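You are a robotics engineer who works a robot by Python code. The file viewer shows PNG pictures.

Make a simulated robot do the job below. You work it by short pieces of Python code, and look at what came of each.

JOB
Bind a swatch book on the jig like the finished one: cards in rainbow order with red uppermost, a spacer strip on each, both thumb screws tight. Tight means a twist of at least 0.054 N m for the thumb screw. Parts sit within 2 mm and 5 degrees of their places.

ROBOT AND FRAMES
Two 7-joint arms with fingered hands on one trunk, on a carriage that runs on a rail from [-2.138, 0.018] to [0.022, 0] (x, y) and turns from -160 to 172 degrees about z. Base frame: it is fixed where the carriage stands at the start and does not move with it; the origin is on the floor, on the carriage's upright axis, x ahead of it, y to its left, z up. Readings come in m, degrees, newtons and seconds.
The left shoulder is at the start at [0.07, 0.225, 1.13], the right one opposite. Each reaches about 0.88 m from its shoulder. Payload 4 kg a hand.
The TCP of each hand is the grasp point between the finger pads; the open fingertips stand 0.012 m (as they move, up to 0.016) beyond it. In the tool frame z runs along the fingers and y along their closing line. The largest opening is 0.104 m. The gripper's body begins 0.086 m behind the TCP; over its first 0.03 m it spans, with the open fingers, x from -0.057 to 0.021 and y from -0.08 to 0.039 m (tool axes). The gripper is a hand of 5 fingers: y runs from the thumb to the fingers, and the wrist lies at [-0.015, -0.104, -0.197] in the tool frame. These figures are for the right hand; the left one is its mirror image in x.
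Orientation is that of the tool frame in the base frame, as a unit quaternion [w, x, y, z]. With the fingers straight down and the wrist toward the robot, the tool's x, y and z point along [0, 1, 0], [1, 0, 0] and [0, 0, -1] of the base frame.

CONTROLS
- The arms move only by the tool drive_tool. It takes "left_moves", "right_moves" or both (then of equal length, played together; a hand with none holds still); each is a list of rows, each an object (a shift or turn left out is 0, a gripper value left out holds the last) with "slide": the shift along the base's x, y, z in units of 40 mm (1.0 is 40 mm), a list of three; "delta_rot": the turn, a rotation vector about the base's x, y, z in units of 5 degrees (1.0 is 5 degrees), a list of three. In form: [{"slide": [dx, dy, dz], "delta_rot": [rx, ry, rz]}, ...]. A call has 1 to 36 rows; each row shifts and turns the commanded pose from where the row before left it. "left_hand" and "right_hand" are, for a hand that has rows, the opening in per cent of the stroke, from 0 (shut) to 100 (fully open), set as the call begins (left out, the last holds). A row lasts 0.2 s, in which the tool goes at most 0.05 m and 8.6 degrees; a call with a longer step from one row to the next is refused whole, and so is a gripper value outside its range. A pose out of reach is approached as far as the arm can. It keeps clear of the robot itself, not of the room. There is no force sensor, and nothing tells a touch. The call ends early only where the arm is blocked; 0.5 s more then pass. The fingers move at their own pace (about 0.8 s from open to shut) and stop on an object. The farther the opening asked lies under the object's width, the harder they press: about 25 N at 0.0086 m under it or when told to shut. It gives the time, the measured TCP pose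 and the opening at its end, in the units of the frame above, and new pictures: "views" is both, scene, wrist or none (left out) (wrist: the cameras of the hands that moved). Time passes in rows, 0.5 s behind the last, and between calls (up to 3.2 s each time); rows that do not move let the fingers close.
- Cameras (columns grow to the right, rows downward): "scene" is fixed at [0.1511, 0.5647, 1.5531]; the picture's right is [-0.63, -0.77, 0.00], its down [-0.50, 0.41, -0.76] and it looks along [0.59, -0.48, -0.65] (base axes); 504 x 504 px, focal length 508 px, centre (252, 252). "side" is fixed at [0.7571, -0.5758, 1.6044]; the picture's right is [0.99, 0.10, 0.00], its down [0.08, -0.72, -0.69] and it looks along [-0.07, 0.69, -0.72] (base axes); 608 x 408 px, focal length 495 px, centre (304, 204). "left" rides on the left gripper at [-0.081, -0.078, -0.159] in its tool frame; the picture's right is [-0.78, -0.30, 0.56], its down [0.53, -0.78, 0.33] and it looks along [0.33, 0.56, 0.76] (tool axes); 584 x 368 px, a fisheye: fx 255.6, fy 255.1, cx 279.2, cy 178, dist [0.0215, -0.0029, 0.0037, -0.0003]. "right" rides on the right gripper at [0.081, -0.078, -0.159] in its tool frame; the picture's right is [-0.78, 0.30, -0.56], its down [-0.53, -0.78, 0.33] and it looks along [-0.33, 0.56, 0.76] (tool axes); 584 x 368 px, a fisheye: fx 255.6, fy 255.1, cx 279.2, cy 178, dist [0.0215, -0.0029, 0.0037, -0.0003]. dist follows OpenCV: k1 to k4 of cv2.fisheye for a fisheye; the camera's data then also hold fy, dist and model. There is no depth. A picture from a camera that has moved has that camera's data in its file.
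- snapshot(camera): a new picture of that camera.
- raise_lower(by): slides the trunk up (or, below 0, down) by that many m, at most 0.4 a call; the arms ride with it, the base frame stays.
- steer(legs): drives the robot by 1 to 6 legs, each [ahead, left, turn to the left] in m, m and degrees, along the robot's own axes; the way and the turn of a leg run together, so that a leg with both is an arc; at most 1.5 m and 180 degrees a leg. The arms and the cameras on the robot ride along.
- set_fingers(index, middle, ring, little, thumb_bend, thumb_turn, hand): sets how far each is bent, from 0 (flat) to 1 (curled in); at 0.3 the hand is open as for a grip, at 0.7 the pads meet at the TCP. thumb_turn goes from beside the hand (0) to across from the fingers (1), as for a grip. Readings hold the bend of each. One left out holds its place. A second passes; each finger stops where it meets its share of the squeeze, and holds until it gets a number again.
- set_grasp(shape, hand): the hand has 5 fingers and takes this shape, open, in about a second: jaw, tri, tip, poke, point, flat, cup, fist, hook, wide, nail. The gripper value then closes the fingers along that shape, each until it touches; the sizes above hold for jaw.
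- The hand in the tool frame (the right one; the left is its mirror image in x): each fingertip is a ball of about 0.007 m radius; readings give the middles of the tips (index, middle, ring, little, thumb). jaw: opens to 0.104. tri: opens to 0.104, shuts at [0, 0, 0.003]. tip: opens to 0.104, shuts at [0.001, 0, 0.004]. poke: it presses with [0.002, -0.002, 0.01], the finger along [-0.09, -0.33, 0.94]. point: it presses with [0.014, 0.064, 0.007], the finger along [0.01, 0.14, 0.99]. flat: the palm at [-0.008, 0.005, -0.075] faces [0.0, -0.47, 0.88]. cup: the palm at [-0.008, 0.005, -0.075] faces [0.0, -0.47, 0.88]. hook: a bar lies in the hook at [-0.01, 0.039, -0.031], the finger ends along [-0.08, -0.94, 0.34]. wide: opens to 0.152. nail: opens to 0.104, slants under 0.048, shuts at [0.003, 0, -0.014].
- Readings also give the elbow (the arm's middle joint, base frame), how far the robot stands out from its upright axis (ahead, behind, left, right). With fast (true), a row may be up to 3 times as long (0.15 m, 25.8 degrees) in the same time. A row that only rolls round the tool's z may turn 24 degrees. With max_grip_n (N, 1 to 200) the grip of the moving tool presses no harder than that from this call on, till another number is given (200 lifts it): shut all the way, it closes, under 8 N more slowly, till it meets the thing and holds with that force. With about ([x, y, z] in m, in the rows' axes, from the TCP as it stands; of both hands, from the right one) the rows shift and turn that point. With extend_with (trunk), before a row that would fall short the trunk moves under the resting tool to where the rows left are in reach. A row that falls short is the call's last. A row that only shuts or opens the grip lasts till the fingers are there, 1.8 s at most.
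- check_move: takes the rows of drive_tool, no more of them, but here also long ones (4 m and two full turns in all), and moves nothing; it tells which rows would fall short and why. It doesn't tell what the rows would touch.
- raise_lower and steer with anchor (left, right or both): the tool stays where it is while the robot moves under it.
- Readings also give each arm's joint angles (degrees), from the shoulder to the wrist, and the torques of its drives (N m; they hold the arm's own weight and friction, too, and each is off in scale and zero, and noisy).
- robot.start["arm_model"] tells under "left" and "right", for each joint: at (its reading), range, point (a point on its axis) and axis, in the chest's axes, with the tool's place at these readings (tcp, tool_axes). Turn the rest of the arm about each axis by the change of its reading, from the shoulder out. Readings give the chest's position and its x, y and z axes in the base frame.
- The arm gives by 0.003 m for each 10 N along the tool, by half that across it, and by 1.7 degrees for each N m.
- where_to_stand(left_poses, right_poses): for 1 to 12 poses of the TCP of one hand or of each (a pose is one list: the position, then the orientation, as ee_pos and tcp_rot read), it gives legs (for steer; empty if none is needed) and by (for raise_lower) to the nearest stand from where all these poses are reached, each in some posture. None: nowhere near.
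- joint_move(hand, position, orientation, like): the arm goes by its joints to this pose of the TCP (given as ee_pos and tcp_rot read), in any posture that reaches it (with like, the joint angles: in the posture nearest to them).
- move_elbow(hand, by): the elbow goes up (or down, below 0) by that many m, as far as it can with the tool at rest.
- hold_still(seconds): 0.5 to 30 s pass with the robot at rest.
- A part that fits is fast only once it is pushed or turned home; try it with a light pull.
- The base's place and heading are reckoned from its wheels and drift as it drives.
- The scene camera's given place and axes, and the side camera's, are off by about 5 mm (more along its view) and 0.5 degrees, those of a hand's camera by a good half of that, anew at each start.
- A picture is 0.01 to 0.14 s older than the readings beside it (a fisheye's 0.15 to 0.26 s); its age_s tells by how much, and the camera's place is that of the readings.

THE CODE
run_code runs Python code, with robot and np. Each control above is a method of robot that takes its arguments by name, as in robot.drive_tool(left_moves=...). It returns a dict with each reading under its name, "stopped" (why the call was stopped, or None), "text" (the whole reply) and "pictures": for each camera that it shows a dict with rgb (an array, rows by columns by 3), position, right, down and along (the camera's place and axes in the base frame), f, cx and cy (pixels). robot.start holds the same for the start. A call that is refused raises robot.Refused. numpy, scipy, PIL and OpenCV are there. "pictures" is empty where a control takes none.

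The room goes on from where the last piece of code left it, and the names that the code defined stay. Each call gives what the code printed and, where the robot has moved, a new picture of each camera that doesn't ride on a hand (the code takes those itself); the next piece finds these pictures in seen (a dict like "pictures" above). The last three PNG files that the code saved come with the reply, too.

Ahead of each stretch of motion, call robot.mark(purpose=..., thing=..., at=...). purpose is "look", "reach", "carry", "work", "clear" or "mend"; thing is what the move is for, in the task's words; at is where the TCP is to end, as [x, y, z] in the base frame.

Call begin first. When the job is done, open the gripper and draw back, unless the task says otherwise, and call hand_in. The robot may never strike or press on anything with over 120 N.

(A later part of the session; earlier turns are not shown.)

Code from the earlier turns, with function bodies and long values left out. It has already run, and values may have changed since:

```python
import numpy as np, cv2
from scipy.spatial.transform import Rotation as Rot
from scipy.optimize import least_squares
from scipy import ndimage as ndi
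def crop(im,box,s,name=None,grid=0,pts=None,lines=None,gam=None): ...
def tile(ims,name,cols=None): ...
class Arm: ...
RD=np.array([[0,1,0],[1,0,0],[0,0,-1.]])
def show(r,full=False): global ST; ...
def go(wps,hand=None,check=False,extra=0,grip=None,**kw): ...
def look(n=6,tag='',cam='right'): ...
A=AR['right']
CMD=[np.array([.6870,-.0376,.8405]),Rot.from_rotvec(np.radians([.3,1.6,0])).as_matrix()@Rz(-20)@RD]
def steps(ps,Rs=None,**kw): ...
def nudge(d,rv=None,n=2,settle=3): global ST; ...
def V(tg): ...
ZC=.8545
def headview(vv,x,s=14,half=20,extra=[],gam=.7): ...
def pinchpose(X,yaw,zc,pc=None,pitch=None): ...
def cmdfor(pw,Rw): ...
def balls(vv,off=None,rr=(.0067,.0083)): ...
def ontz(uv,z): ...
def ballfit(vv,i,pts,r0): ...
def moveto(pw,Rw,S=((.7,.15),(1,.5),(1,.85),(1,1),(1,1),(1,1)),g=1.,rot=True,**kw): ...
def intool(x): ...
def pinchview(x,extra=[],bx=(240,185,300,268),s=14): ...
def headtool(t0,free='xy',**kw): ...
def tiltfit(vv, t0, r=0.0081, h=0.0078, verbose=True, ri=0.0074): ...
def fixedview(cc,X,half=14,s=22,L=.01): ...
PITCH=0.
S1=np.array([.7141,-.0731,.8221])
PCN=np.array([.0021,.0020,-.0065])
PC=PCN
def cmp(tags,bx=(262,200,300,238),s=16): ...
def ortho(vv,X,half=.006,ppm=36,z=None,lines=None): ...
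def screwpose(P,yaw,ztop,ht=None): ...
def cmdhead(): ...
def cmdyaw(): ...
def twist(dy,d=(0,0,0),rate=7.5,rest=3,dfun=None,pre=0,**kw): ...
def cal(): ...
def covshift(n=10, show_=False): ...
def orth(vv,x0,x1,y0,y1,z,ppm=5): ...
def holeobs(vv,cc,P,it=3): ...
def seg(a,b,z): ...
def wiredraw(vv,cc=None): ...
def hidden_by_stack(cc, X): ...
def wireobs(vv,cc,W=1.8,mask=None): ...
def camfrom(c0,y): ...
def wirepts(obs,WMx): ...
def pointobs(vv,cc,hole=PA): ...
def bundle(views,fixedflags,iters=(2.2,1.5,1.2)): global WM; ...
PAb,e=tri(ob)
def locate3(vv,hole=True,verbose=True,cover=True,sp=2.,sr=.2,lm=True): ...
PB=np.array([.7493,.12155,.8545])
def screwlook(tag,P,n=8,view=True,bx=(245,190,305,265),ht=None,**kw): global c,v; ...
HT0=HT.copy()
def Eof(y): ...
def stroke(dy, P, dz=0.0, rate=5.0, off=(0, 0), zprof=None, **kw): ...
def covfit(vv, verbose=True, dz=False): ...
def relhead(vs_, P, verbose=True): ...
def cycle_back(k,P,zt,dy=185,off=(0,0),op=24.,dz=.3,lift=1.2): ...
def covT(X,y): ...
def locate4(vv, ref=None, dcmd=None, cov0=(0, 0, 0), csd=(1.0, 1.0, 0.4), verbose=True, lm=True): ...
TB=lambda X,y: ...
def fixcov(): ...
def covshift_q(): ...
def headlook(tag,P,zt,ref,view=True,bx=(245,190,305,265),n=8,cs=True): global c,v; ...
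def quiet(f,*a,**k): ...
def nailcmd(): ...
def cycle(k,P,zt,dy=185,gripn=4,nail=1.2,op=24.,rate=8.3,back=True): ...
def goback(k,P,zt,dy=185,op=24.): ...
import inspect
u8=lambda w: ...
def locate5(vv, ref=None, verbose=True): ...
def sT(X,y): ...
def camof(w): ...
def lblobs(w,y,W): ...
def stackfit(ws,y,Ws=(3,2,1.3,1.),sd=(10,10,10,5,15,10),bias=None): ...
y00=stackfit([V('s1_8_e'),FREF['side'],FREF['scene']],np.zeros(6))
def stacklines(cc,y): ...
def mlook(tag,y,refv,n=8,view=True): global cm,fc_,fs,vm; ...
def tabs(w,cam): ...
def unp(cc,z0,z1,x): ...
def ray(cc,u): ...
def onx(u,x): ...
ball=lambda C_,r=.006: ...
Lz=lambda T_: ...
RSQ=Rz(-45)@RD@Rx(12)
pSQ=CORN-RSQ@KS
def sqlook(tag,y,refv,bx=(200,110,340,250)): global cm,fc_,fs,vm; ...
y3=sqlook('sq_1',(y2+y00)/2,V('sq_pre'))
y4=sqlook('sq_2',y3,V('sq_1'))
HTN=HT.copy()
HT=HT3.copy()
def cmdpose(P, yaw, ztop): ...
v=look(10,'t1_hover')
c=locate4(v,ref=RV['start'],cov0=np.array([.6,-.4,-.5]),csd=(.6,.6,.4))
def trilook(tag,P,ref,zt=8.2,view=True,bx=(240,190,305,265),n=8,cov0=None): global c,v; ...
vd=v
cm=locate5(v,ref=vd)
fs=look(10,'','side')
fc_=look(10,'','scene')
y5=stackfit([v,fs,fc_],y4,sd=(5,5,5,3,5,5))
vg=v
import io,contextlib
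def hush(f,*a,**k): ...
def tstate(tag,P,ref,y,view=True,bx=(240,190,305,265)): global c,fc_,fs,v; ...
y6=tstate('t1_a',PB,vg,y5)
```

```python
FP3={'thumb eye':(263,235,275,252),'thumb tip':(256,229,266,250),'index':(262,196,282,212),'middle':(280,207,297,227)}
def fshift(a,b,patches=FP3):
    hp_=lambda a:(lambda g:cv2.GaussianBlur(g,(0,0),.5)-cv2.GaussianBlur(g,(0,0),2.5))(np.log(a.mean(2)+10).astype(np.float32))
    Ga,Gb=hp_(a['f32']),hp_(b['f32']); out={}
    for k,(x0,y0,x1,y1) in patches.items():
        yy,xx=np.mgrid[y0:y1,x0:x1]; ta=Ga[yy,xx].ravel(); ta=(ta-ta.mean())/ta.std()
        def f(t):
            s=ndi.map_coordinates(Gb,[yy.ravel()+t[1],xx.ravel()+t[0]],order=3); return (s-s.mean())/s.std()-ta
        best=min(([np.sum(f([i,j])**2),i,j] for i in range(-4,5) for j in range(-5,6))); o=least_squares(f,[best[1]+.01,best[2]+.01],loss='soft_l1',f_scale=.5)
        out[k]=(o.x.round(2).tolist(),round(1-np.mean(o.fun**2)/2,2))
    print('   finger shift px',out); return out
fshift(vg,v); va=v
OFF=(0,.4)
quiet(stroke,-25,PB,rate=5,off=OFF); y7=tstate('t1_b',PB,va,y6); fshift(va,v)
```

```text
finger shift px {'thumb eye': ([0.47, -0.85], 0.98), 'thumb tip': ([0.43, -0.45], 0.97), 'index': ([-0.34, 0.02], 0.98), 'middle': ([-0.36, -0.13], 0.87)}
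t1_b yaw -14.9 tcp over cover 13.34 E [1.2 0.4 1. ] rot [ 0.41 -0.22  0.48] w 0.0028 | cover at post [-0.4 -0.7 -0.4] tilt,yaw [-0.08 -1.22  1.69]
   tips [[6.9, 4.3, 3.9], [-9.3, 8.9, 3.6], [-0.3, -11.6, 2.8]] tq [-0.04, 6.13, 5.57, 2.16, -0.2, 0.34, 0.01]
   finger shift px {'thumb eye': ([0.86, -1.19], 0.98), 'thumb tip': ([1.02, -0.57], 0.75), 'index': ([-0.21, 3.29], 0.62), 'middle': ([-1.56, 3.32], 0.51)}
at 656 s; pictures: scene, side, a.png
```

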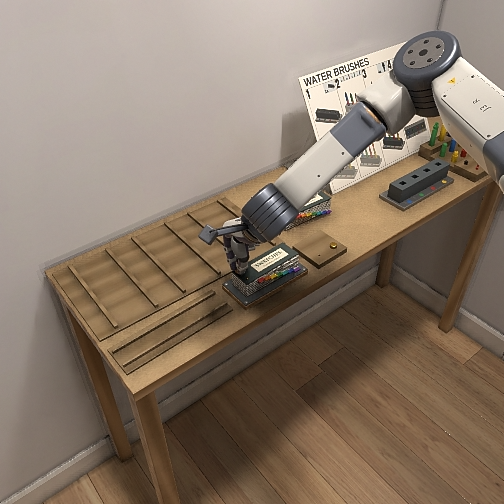

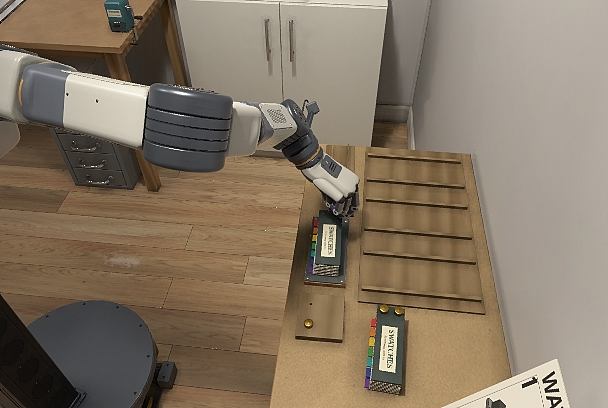

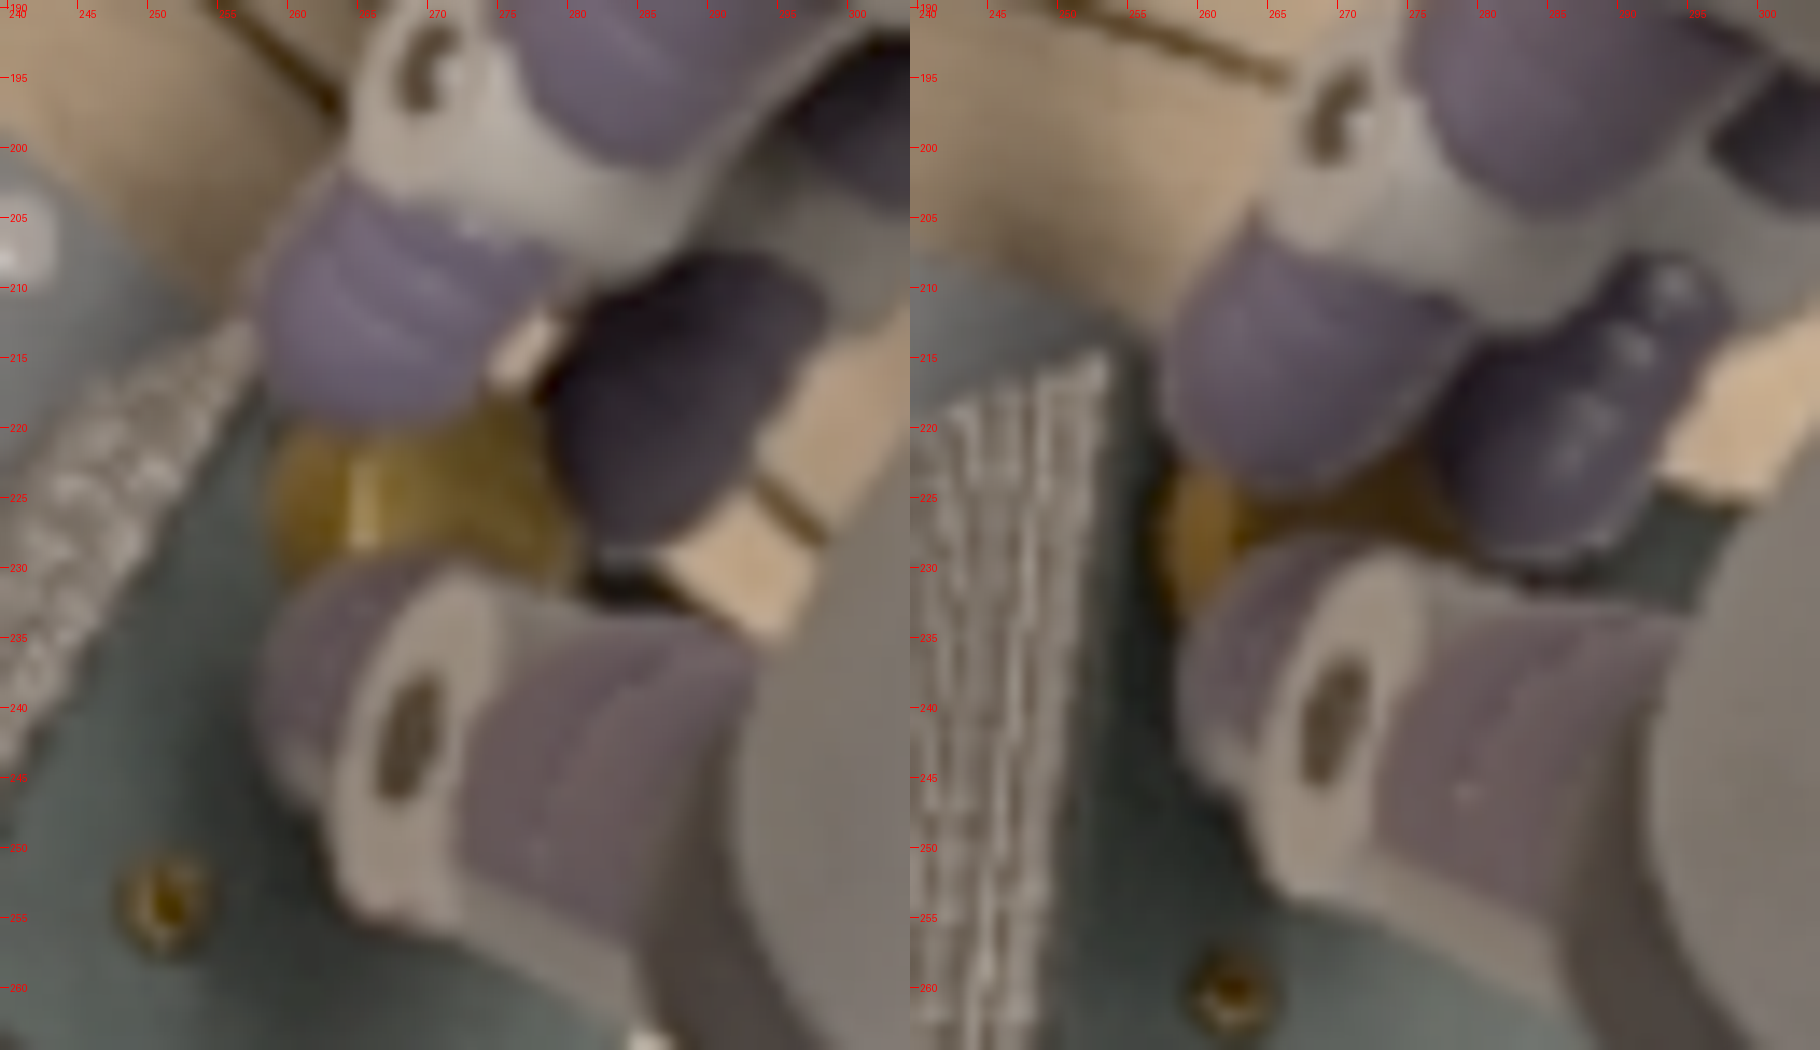

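```python
r=robot.snapshot(camera='side'); print([k for k in r])
def tq(n=40):
    a=[]
    for i in range(n):
        r=robot.snapshot(camera='scene'); a.append(r['right_joint torques'])
    a=np.array(a); print('tq',a.mean(0).round(3),'sd',a.std(0).round(3),'clock',r['clock']); return a.mean(0)
if 'right_joint torques' in r: tqL=tq()
q=np.array(ST['right_joint angles']); print(q); fk=A.fk(q); print([type(a) for a in fk],[np.shape(a) for a in fk])
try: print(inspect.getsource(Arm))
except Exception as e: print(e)
print(robot.start['arm_model']['right'])
```

```text
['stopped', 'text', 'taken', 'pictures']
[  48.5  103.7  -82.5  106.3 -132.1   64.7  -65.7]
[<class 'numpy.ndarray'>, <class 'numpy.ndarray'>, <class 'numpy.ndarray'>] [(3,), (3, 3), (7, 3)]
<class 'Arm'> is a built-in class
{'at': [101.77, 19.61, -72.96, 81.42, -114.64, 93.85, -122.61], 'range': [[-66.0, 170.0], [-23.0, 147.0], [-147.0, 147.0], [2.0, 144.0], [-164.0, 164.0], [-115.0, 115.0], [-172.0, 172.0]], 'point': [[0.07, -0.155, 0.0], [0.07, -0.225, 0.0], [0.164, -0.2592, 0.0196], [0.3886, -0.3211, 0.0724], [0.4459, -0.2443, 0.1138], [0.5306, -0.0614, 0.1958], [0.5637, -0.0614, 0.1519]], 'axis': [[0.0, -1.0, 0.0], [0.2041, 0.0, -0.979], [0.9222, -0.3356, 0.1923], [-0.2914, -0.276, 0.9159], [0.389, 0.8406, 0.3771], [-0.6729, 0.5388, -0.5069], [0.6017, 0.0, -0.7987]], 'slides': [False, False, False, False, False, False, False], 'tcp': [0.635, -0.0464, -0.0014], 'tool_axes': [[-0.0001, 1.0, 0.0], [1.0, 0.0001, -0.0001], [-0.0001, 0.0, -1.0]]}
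at 656 s; pictures: none, as the robot has not moved
```

```python
def tq(n=12):
    a=[]
    for i in range(n):
        r=robot.hold_still(seconds=.5); a.append(r['right_joint torques'])
    hush(show,r); a=np.array(a); print('tq',a.mean(0).round(3),'sd',a.std(0).round(3),'clock',r['clock'],'w',r['right_width']); return a.mean(0)
vb=v; tqL=tq(); y7=tstate('t1_b2',PB,vb,y7); fshift(vb,v)
def jac(q,X):
    m=robot.start['arm_model']['right']; pts=np.array(m['point'],float); ax=np.array(m['axis'],float); ax/=np.linalg.norm(ax,axis=1)[:,None]; tcp=np.array(m['tcp'],float)
    for i in range(7):
        R_=Rot.from_rotvec(ax[i]*np.radians(q[i]-m['at'][i])).as_matrix(); pts[i+1:]=(pts[i+1:]-pts[i])@R_.T+pts[i]; ax[i+1:]=ax[i+1:]@R_.T; tcp=R_@(tcp-pts[i])+pts[i]
    C_=np.array(ST['chest axes']).T; pts=(pts-tcp)@C_.T+v['ptrue']; ax=ax@C_.T
    return np.c_[np.cross(ax,X-pts),ax]
J=jac(q,PB+[0,0,.008]); print(J.round(3))
```

```text
tq [ 0.015  6.468  6.232  1.763 -0.158  0.3   -0.027] sd [0.29  0.398 0.365 0.21  0.031 0.042 0.044] clock 663.0 w 0.0038
t1_b2 yaw -14.9 tcp over cover 13.12 E [1.1 0.5 0.8] rot [ 0.37 -0.22  0.47] w 0.0038 | cover at post [-0.4 -0.6 -0.4] tilt,yaw [-0.03 -1.21  1.68]
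   tips [[9.1, 4.2, 3.5], [-9.3, 8.9, 3.6], [-1.4, -9.8, 1.5]] tq [-0.08, 6.77, 6.4, 1.83, -0.13, 0.33, -0.06]
   finger shift px {'thumb eye': ([-0.29, -0.0], 0.97), 'thumb tip': ([-0.21, -0.58], 0.98), 'index': ([-0.5, -0.89], 0.96), 'middle': ([-0.05, -0.33], 0.92)}
[[ 0.089  0.327  0.238  0.965 -0.262  0.001]
 [ 0.301 -0.429  0.296 -0.173 -0.639 -0.749]
 [ 0.127  0.38   0.31   0.891 -0.426  0.158]
 [-0.411  0.195 -0.072  0.117  0.55   0.827]
 [-0.17  -0.026 -0.089  0.171  0.809 -0.563]
 [ 0.037 -0.222  0.033 -0.804 -0.215 -0.554]
 [ 0.02   0.033  0.009  0.588 -0.149 -0.795]]
at 663 s; pictures: scene, side, a.png
```

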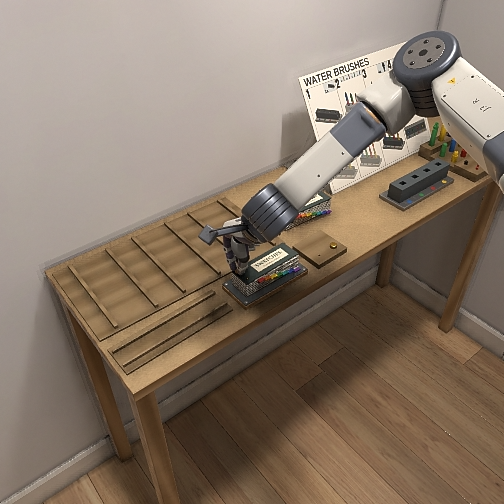

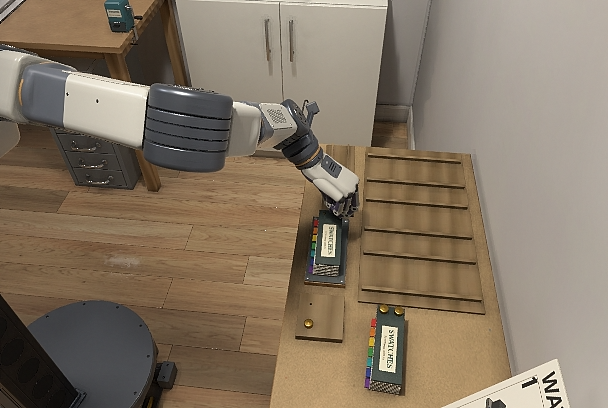

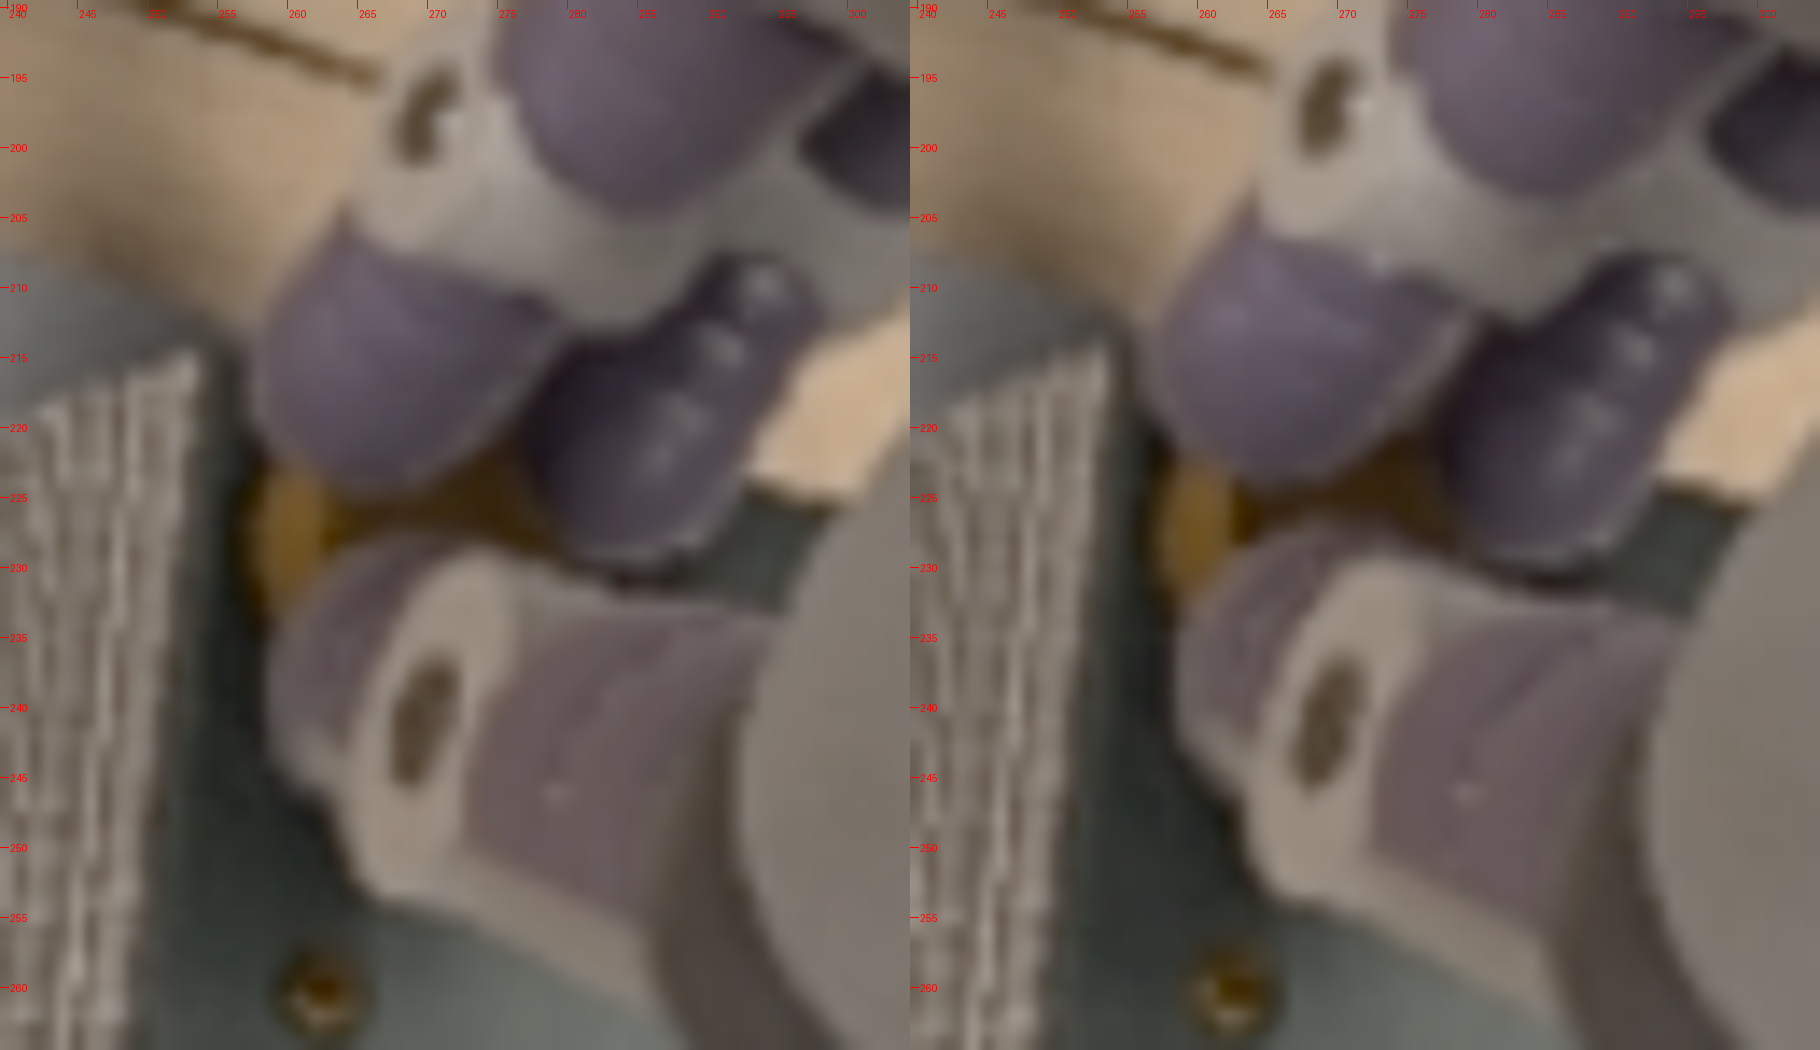

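```python
vb=v; quiet(stroke,-28,PB,rate=4,off=OFF,dz=-3.3,zprof=lambda s:min(1,s*1.8)); y8=tstate('t1_c',PB,vb,y7); fshift(vb,v); tqL2=tq(8)
```

```text
t1_c yaw -42.9 tcp over cover 13.34 E [1.2 0.6 4.3] rot [ 0.22 -0.27  0.56] w 0.0049 | cover at post [-0.6 -0.7 -0.3] tilt,yaw [ 0.04 -1.12  1.57]
   tips [[8.6, 4.4, 2.7], [-9.3, 8.9, 3.6], [-1.4, -9.8, 1.5]] tq [0.55, 4.95, 4.59, 2.47, 0.39, 0.33, -0.06]
   finger shift px {'thumb eye': ([0.25, -0.5], 0.98), 'thumb tip': ([0.58, -0.8], 0.88), 'index': ([0.52, 0.87], 0.93), 'middle': ([1.2, 0.35], 0.77)}
tq [ 0.326  5.759  4.671  2.142  0.389  0.332 -0.09 ] sd [0.268 0.231 0.266 0.255 0.038 0.034 0.052] clock 669.8 w 0.0049
at 670 s; pictures: scene, side, a.png
```

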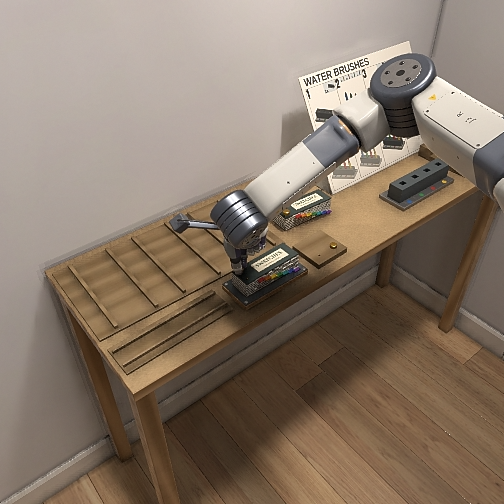

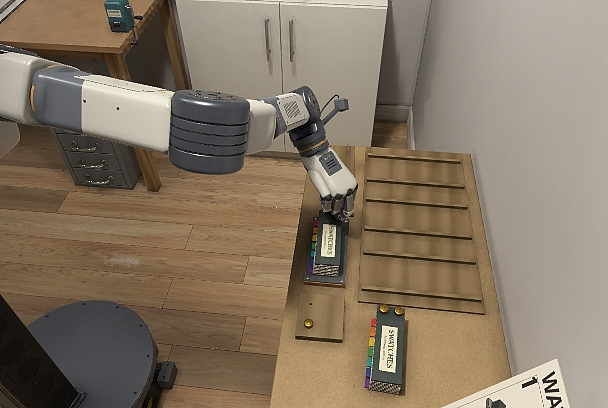

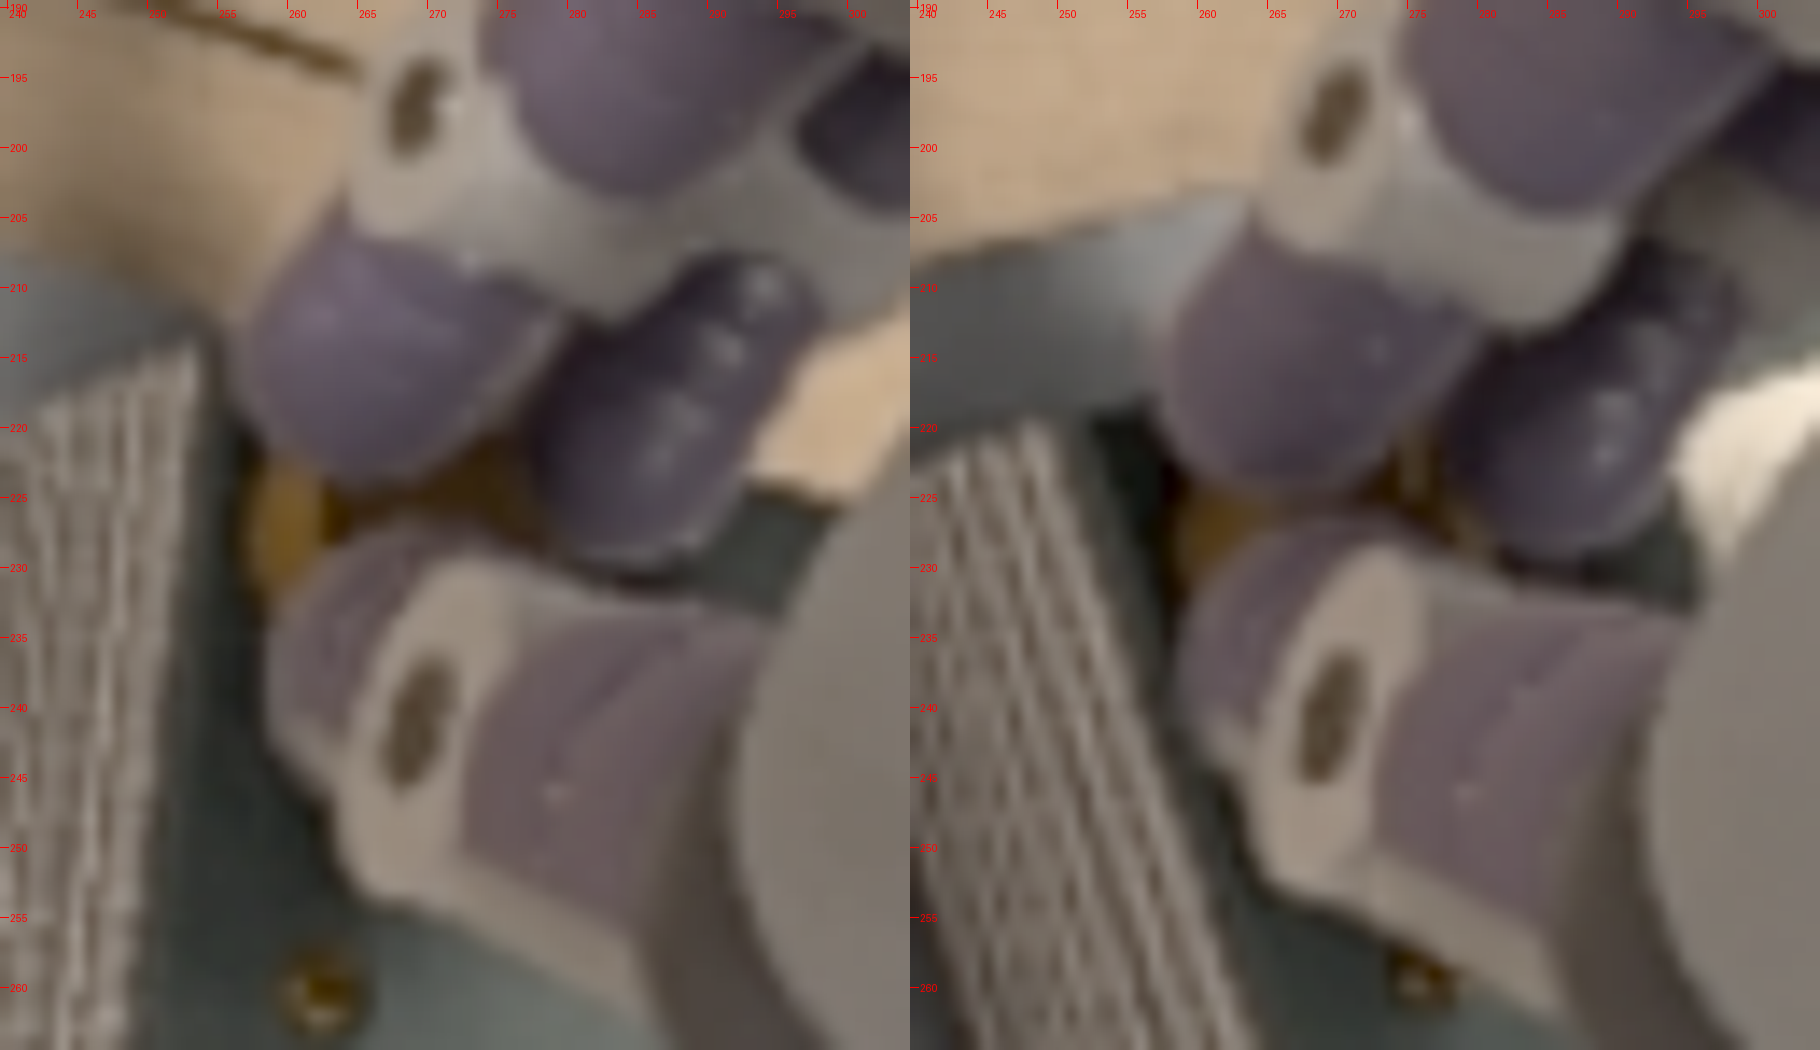

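```python
robot.mark(purpose='clear',thing='first thumb screw',at=[float(a) for a in CMD[0]+[0,0,.007]])
vb=v; qL=np.array(ST['right_joint angles']); J=jac(qL,PB+[0,0,.008])
p=CMD[0].copy(); quiet(steps,[p+[0,0,z] for z in (.002,.0045,.006,.006)]); quiet(steps,[p+[0,0,.0065]]*3,right_hand=20.)
y9=tstate('t1_o',PB,vb,y8); tqF=tq(10); print(qL-np.array(ST['right_joint angles']))
dt=tqL2-tqF; sg=np.array([.3,.3,.3,.25,.04,.04,.03]); print('dtau',dt.round(3))
# wrench of the hand on the screw: Fx,Fy,Fz,Mx,My,Mz with weak priors on the lateral parts
M_=np.vstack([J/sg[:,None],np.diag([1/1.5,1/1.5,1/50,1/.04,1/.04,1/5])]); w_=np.linalg.lstsq(M_,np.r_[dt/sg,np.zeros(6)],rcond=None)[0]; print('wrench',w_.round(3),'sd',np.sqrt(np.diag(np.linalg.inv(M_.T@M_))).round(3),'res',(J@w_-dt).round(2)); print(J.round(3))
```

```text
t1_o yaw -42.9 tcp over cover 15.35 E [ 1.   0.1 -0.1] rot [ 0.24 -0.19  0.15] w 0.0197 | cover at post [-0.4 -0.9 -0.4] tilt,yaw [ 0.07 -1.04  1.47]
   tips [[9.1, 17.0, 4.0], [-8.4, 17.2, 4.6], [-0.6, -18.8, 3.4]] tq [3.9, 8.03, 8.92, 1.32, -0.76, 0.57, 0.05]
tq [ 3.736  7.616  8.833  1.316 -0.78   0.514 -0.041] sd [0.291 0.275 0.205 0.321 0.043 0.048 0.032] clock 677.6 w 0.0197
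[-0.1 -0.2 -0.3 -0.3 -0.3 -0.7 -0.3]
dtau [-3.41  -1.857 -4.162  0.826  1.169 -0.182 -0.049]
wrench [ -0.619  -2.052 -11.152   0.009  -0.007  -0.119] sd [0.365 0.274 0.639 0.039 0.039 0.039] res [ 0.05 -0.55  0.36 -0.47  0.    0.01 -0.01]
[[ 0.089  0.329  0.237  0.965 -0.262  0.001]
 [ 0.296 -0.435  0.288 -0.168 -0.621 -0.765]
 [ 0.107  0.353  0.271  0.939 -0.337  0.067]
 [-0.348  0.184 -0.056  0.103  0.462  0.881]
 [-0.203 -0.005 -0.088  0.184  0.861 -0.473]
 [-0.015 -0.22   0.061 -0.883 -0.066 -0.464]
 [ 0.033  0.02   0.009  0.448 -0.409 -0.795]]
at 678 s; pictures: scene, side, a.png
```

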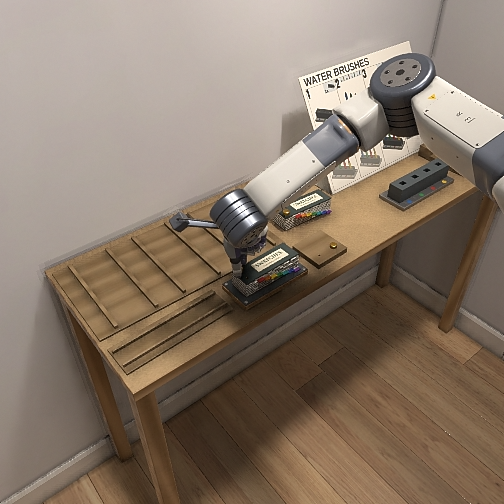

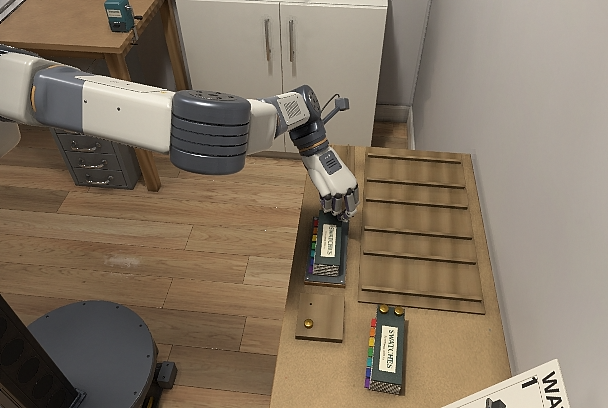

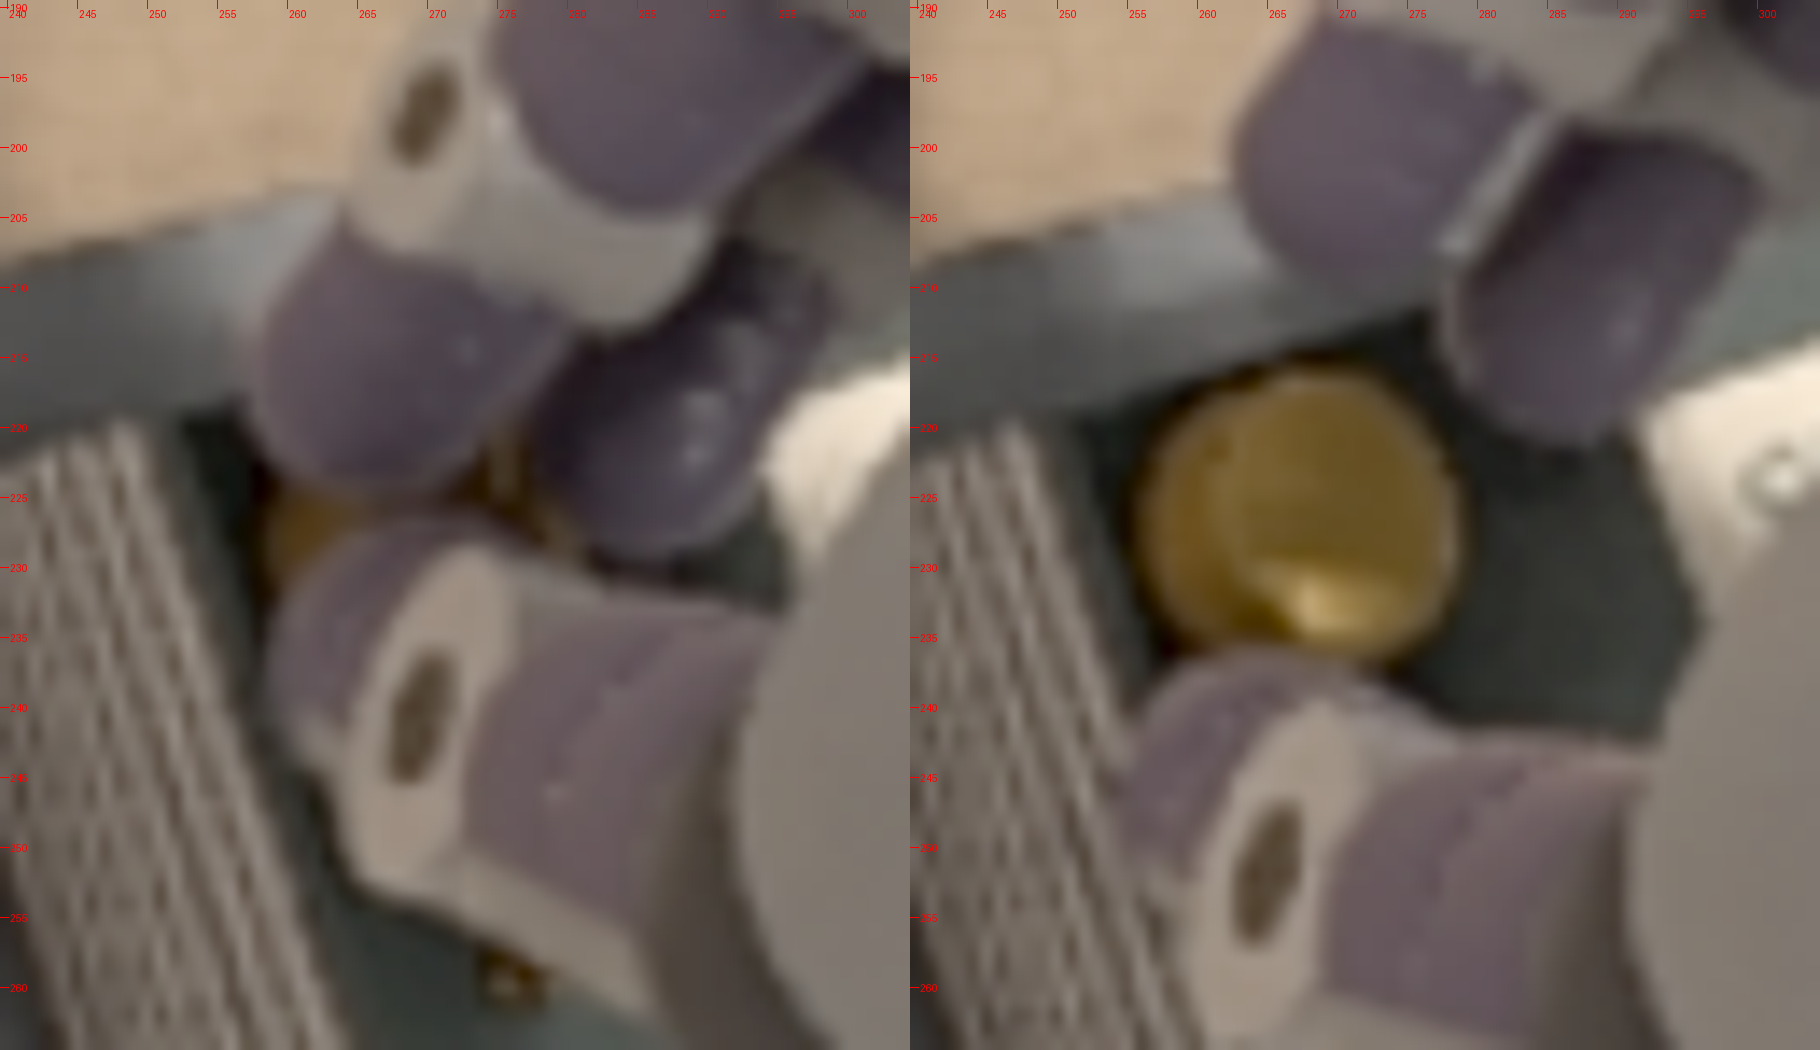

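```python
print(PC,PCN,PITCH,HTN,HT0,S1,PAb)
for t in ['s1n_hover','s1n_down','s1n_grip','s1n_lift','s1n_lift2','s1n_up','s1_over','s1_near','s1_near2','s1_in1','s1_t45','s1_t90','s1_t135','s1_back','s1_back2','s1_in2','s1_u90','s1_u90b','s1_u180','s1_o1','s1_r1']:
    w=V(t); 
    if 'Rtrue' not in w: print(t,'no pose'); continue
    M=w['Rtrue']@RD.T; yaw=np.degrees(np.arctan2(M[1,0],M[0,0])); tl=np.degrees(w['Rtrue'][:2,2])
    print(t,'yaw %.1f'%yaw,'tool z lean',tl.round(2),'true',w['ptrue'].round(4),'ht',None if 'ht' not in w else (w['ht']*1e3).round(2),'head-PB',None if 'head' not in w else ((w['head']-PB)*1e3).round(2),'HTN-PB',((w['ptrue']+w['Rtrue']@HTN-PB)*1e3).round(2))
tile([crop(u8(V(t)),(250,195,305,255),9,grid=5,gam=.6) for t in ['s1n_down','s1n_grip','s1n_up','s1_near2','s1_in1','s1_t135','s1_in2','s1_u90']],'a.png',cols=4)
```

```text
[ 0.0021  0.002  -0.0065] [ 0.0021  0.002  -0.0065] 0.0 [ 0.0031   0.0011  -0.01535] [ 0.00285  0.0012  -0.01535] [ 0.7141 -0.0731  0.8221] [0.72331949 0.12174781 0.85401526]
s1n_hover yaw -4.7 tool z lean [0.18 0.21] true [ 0.7118 -0.0745  0.8206] ht None head-PB None HTN-PB [ -36.23 -193.08  -18.49]
s1n_down yaw -5.1 tool z lean [-0.08 -0.12] true [ 0.7124 -0.0758  0.8069] ht None head-PB None HTN-PB [ -35.54 -194.28  -32.24]
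s1n_grip yaw -5.2 tool z lean [-0.01 -0.15] true [ 0.7122 -0.0761  0.8064] ht None head-PB None HTN-PB [ -35.76 -194.63  -32.79]
s1n_lift yaw -5.2 tool z lean [-0.2  -0.22] true [ 0.7119 -0.0758  0.81  ] ht None head-PB None HTN-PB [ -35.97 -194.34  -29.19]
s1n_lift2 yaw -5.1 tool z lean [-0.11 -0.14] true [ 0.7121 -0.0759  0.81  ] ht None head-PB None HTN-PB [ -35.82 -194.44  -29.12]
s1n_up yaw -5.3 tool z lean [-0.2  -0.26] true [ 0.7117 -0.0753  0.8716] ht None head-PB None HTN-PB [ -36.13 -193.8    32.41]
s1_over yaw 10.2 tool z lean [-0.04 -0.  ] true [0.7474 0.1174 0.8565] ht None head-PB None HTN-PB [-1.38 -0.94 17.31]
s1_near yaw 10.1 tool z lean [ 0.02 -0.03] true [0.7497 0.117  0.8546] ht None head-PB None HTN-PB [ 0.93 -1.33 15.48]
s1_near2 yaw 10.2 tool z lean [0.   0.03] true [0.7491 0.1189 0.8532] ht None head-PB None HTN-PB [ 0.33  0.61 14.02]
s1_in1 yaw 10.2 tool z lean [0.02 0.01] true [0.7479 0.1183 0.8526] ht None head-PB None HTN-PB [-0.87 -0.06 13.46]
s1_t45 yaw -34.5 tool z lean [0.09 0.15] true [0.7462 0.1194 0.8529] ht None head-PB None HTN-PB [-0.49 -0.22 13.77]
s1_t90 yaw -79.7 tool z lean [0.02 0.04] true [0.7455 0.1223 0.8522] ht None head-PB None HTN-PB [-0.56  0.21 13.08]
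s1_t135 yaw -124.8 tool z lean [-0.01  0.16] true [0.749  0.1249 0.8521] ht None head-PB None HTN-PB [ 1.62  0.64 12.99]
s1_back yaw 10.4 tool z lean [ 0.1  -0.07] true [0.7486 0.1186 0.8538] ht None head-PB None HTN-PB [-0.18  0.36 14.67]
s1_back2 yaw 10.3 tool z lean [0.12 0.01] true [0.7498 0.1179 0.8529] ht None head-PB None HTN-PB [ 0.99 -0.37 13.73]
s1_in2 yaw 10.3 tool z lean [0.12 0.02] true [0.7485 0.1184 0.8531] ht None head-PB None HTN-PB [-0.35  0.14 13.97]
s1_u90 yaw -79.6 tool z lean [-0.24  0.13] true [0.7467 0.1221 0.8515] ht None head-PB None HTN-PB [ 0.67  0.   12.31]
s1_u90b yaw -79.5 tool z lean [-0.01  0.2 ] true [0.7457 0.1221 0.8507] ht None head-PB None HTN-PB [-0.37 -0.01 11.51]
s1_u180 yaw -169.6 tool z lean [-0.26 -0.13] true [0.7488 0.1235 0.8501] ht None head-PB None HTN-PB [-0.95 -1.21 10.94]
s1_o1 yaw -169.7 tool z lean [-0.37 -0.14] true [0.7488 0.1237 0.8493] ht None head-PB None HTN-PB [-0.92 -1.09 10.15]
s1_r1 yaw 15.1 tool z lean [-0.01 -0.17] true [0.7493 0.1185 0.8492] ht None head-PB None HTN-PB [ 0.28  0.24 10.09]
at 678 s; pictures: a.png
```

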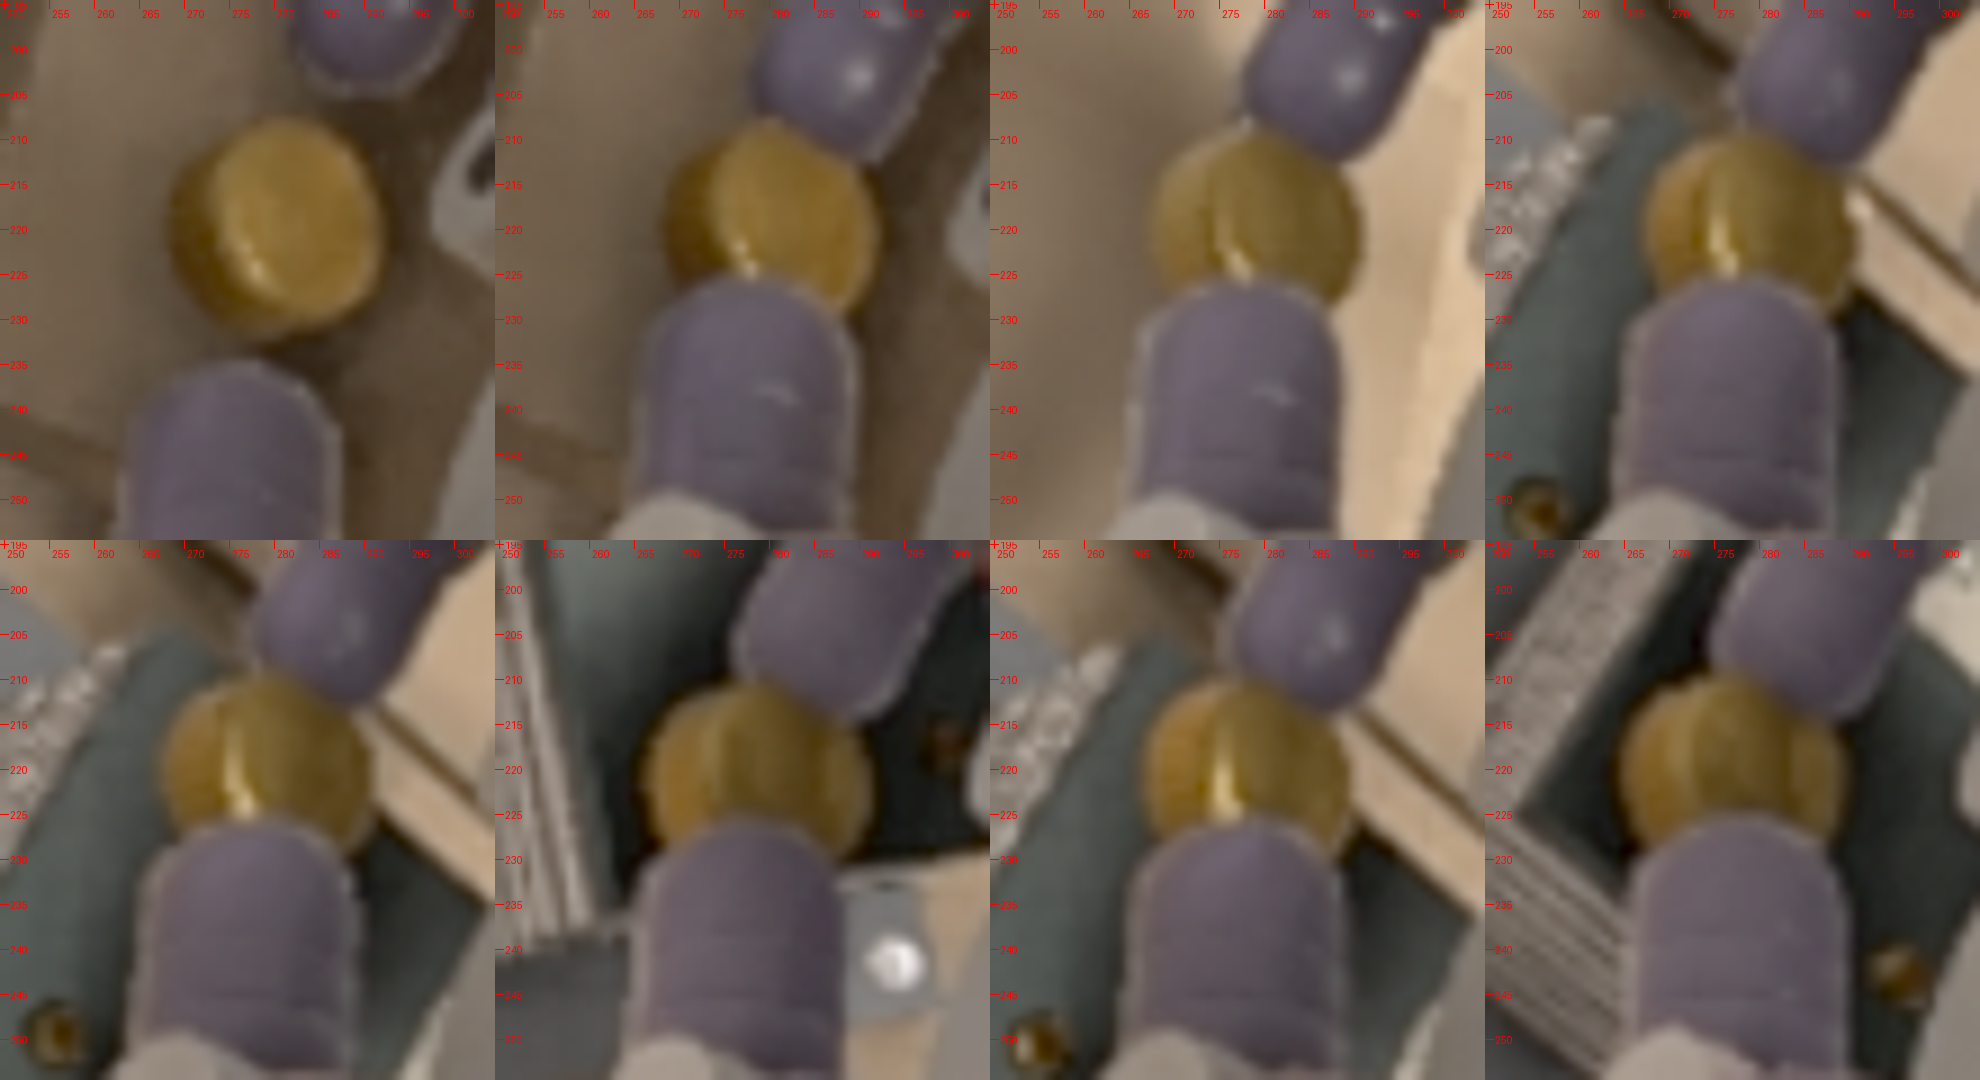

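```python
Esq=np.array([.0002,.0011,-.0014]); fin=pSQ+[.0012,-.0002,0]-Esq; pre=pSQ+[.009,-.005,0]-Esq
robot.mark(purpose='mend',thing='front cover (square it)',at=[float(a) for a in fin])
go([(CMD[0]+[-.002,-.004,.02],CMD[1]),(pre+[0,.02,.045],RSQ),(pre+[0,0,.034],RSQ),(pre,RSQ)],hand=100,grip=30,vmax=.016,extra=1)
p=CMD[0].copy(); d=fin-p; quiet(steps,[p+d*s for s in (.2,.45,.7,.88,1,1,1,1)])
y4=sqlook('sq_3',y3,V('sq_2')); covshift()
```

```text
t 680.7 stopped None tcp [0.7265, 0.0273, 0.8488] rotv [  4.5   11.32 -44.8 ] w 0.0978 tri
  q [53.3, 111.1, -92.8, 103.2, -111.3, 62.8, -55.7] elbow [0.5513, -0.1581, 1.2632] chest [0.0213, 0.0002, 1.2023] base [0.0221, -0.0005, 74.9]
  bend [0.3, 0.3, 0.95, 0.96, 0.34, 0.97] tips [[0.009, 0.0583, 0.0032], [-0.0085, 0.0585, 0.0032], [-0.025, -0.0067, -0.0549], [-0.0369, -0.0082, -0.0615], [-0.0004, -0.0599, 0.0008]]
  tq [-2.13, 7.42, 7.58, 1.07, -0.64, 0.41, 0.07]
  rows 13 err mm [-1.6  0.7 -0.3] deg [-0.21  0.03  0.05]
sq_3 true [0.7203 0.0329 0.8475] sd [0.45 0.37 0.26] cover [0. 0. 0.] edges 198 pts 2
true-cmd [-0.   1.5 -1.7] notch-corner [ 1.1  0.3 -0.4]
stack [ 0.04 -0.96 -0.46 -0.16 -0.28 -0.61] sd [0.38 0.27 0.34 0.29 0.46 0.2 ] [26, 8, 28] rms 0.6
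rel [-0.34 -0.44  0.32  0.03 -0.36 -0.65] corner [-2.1 -0.7  0.4]
side [None, None, None]
scene [([-0.5, -0.45], 0.98), ([-0.9, -0.66], 0.85), None]
at 691 s; pictures: scene, side, a.png, b.png
```

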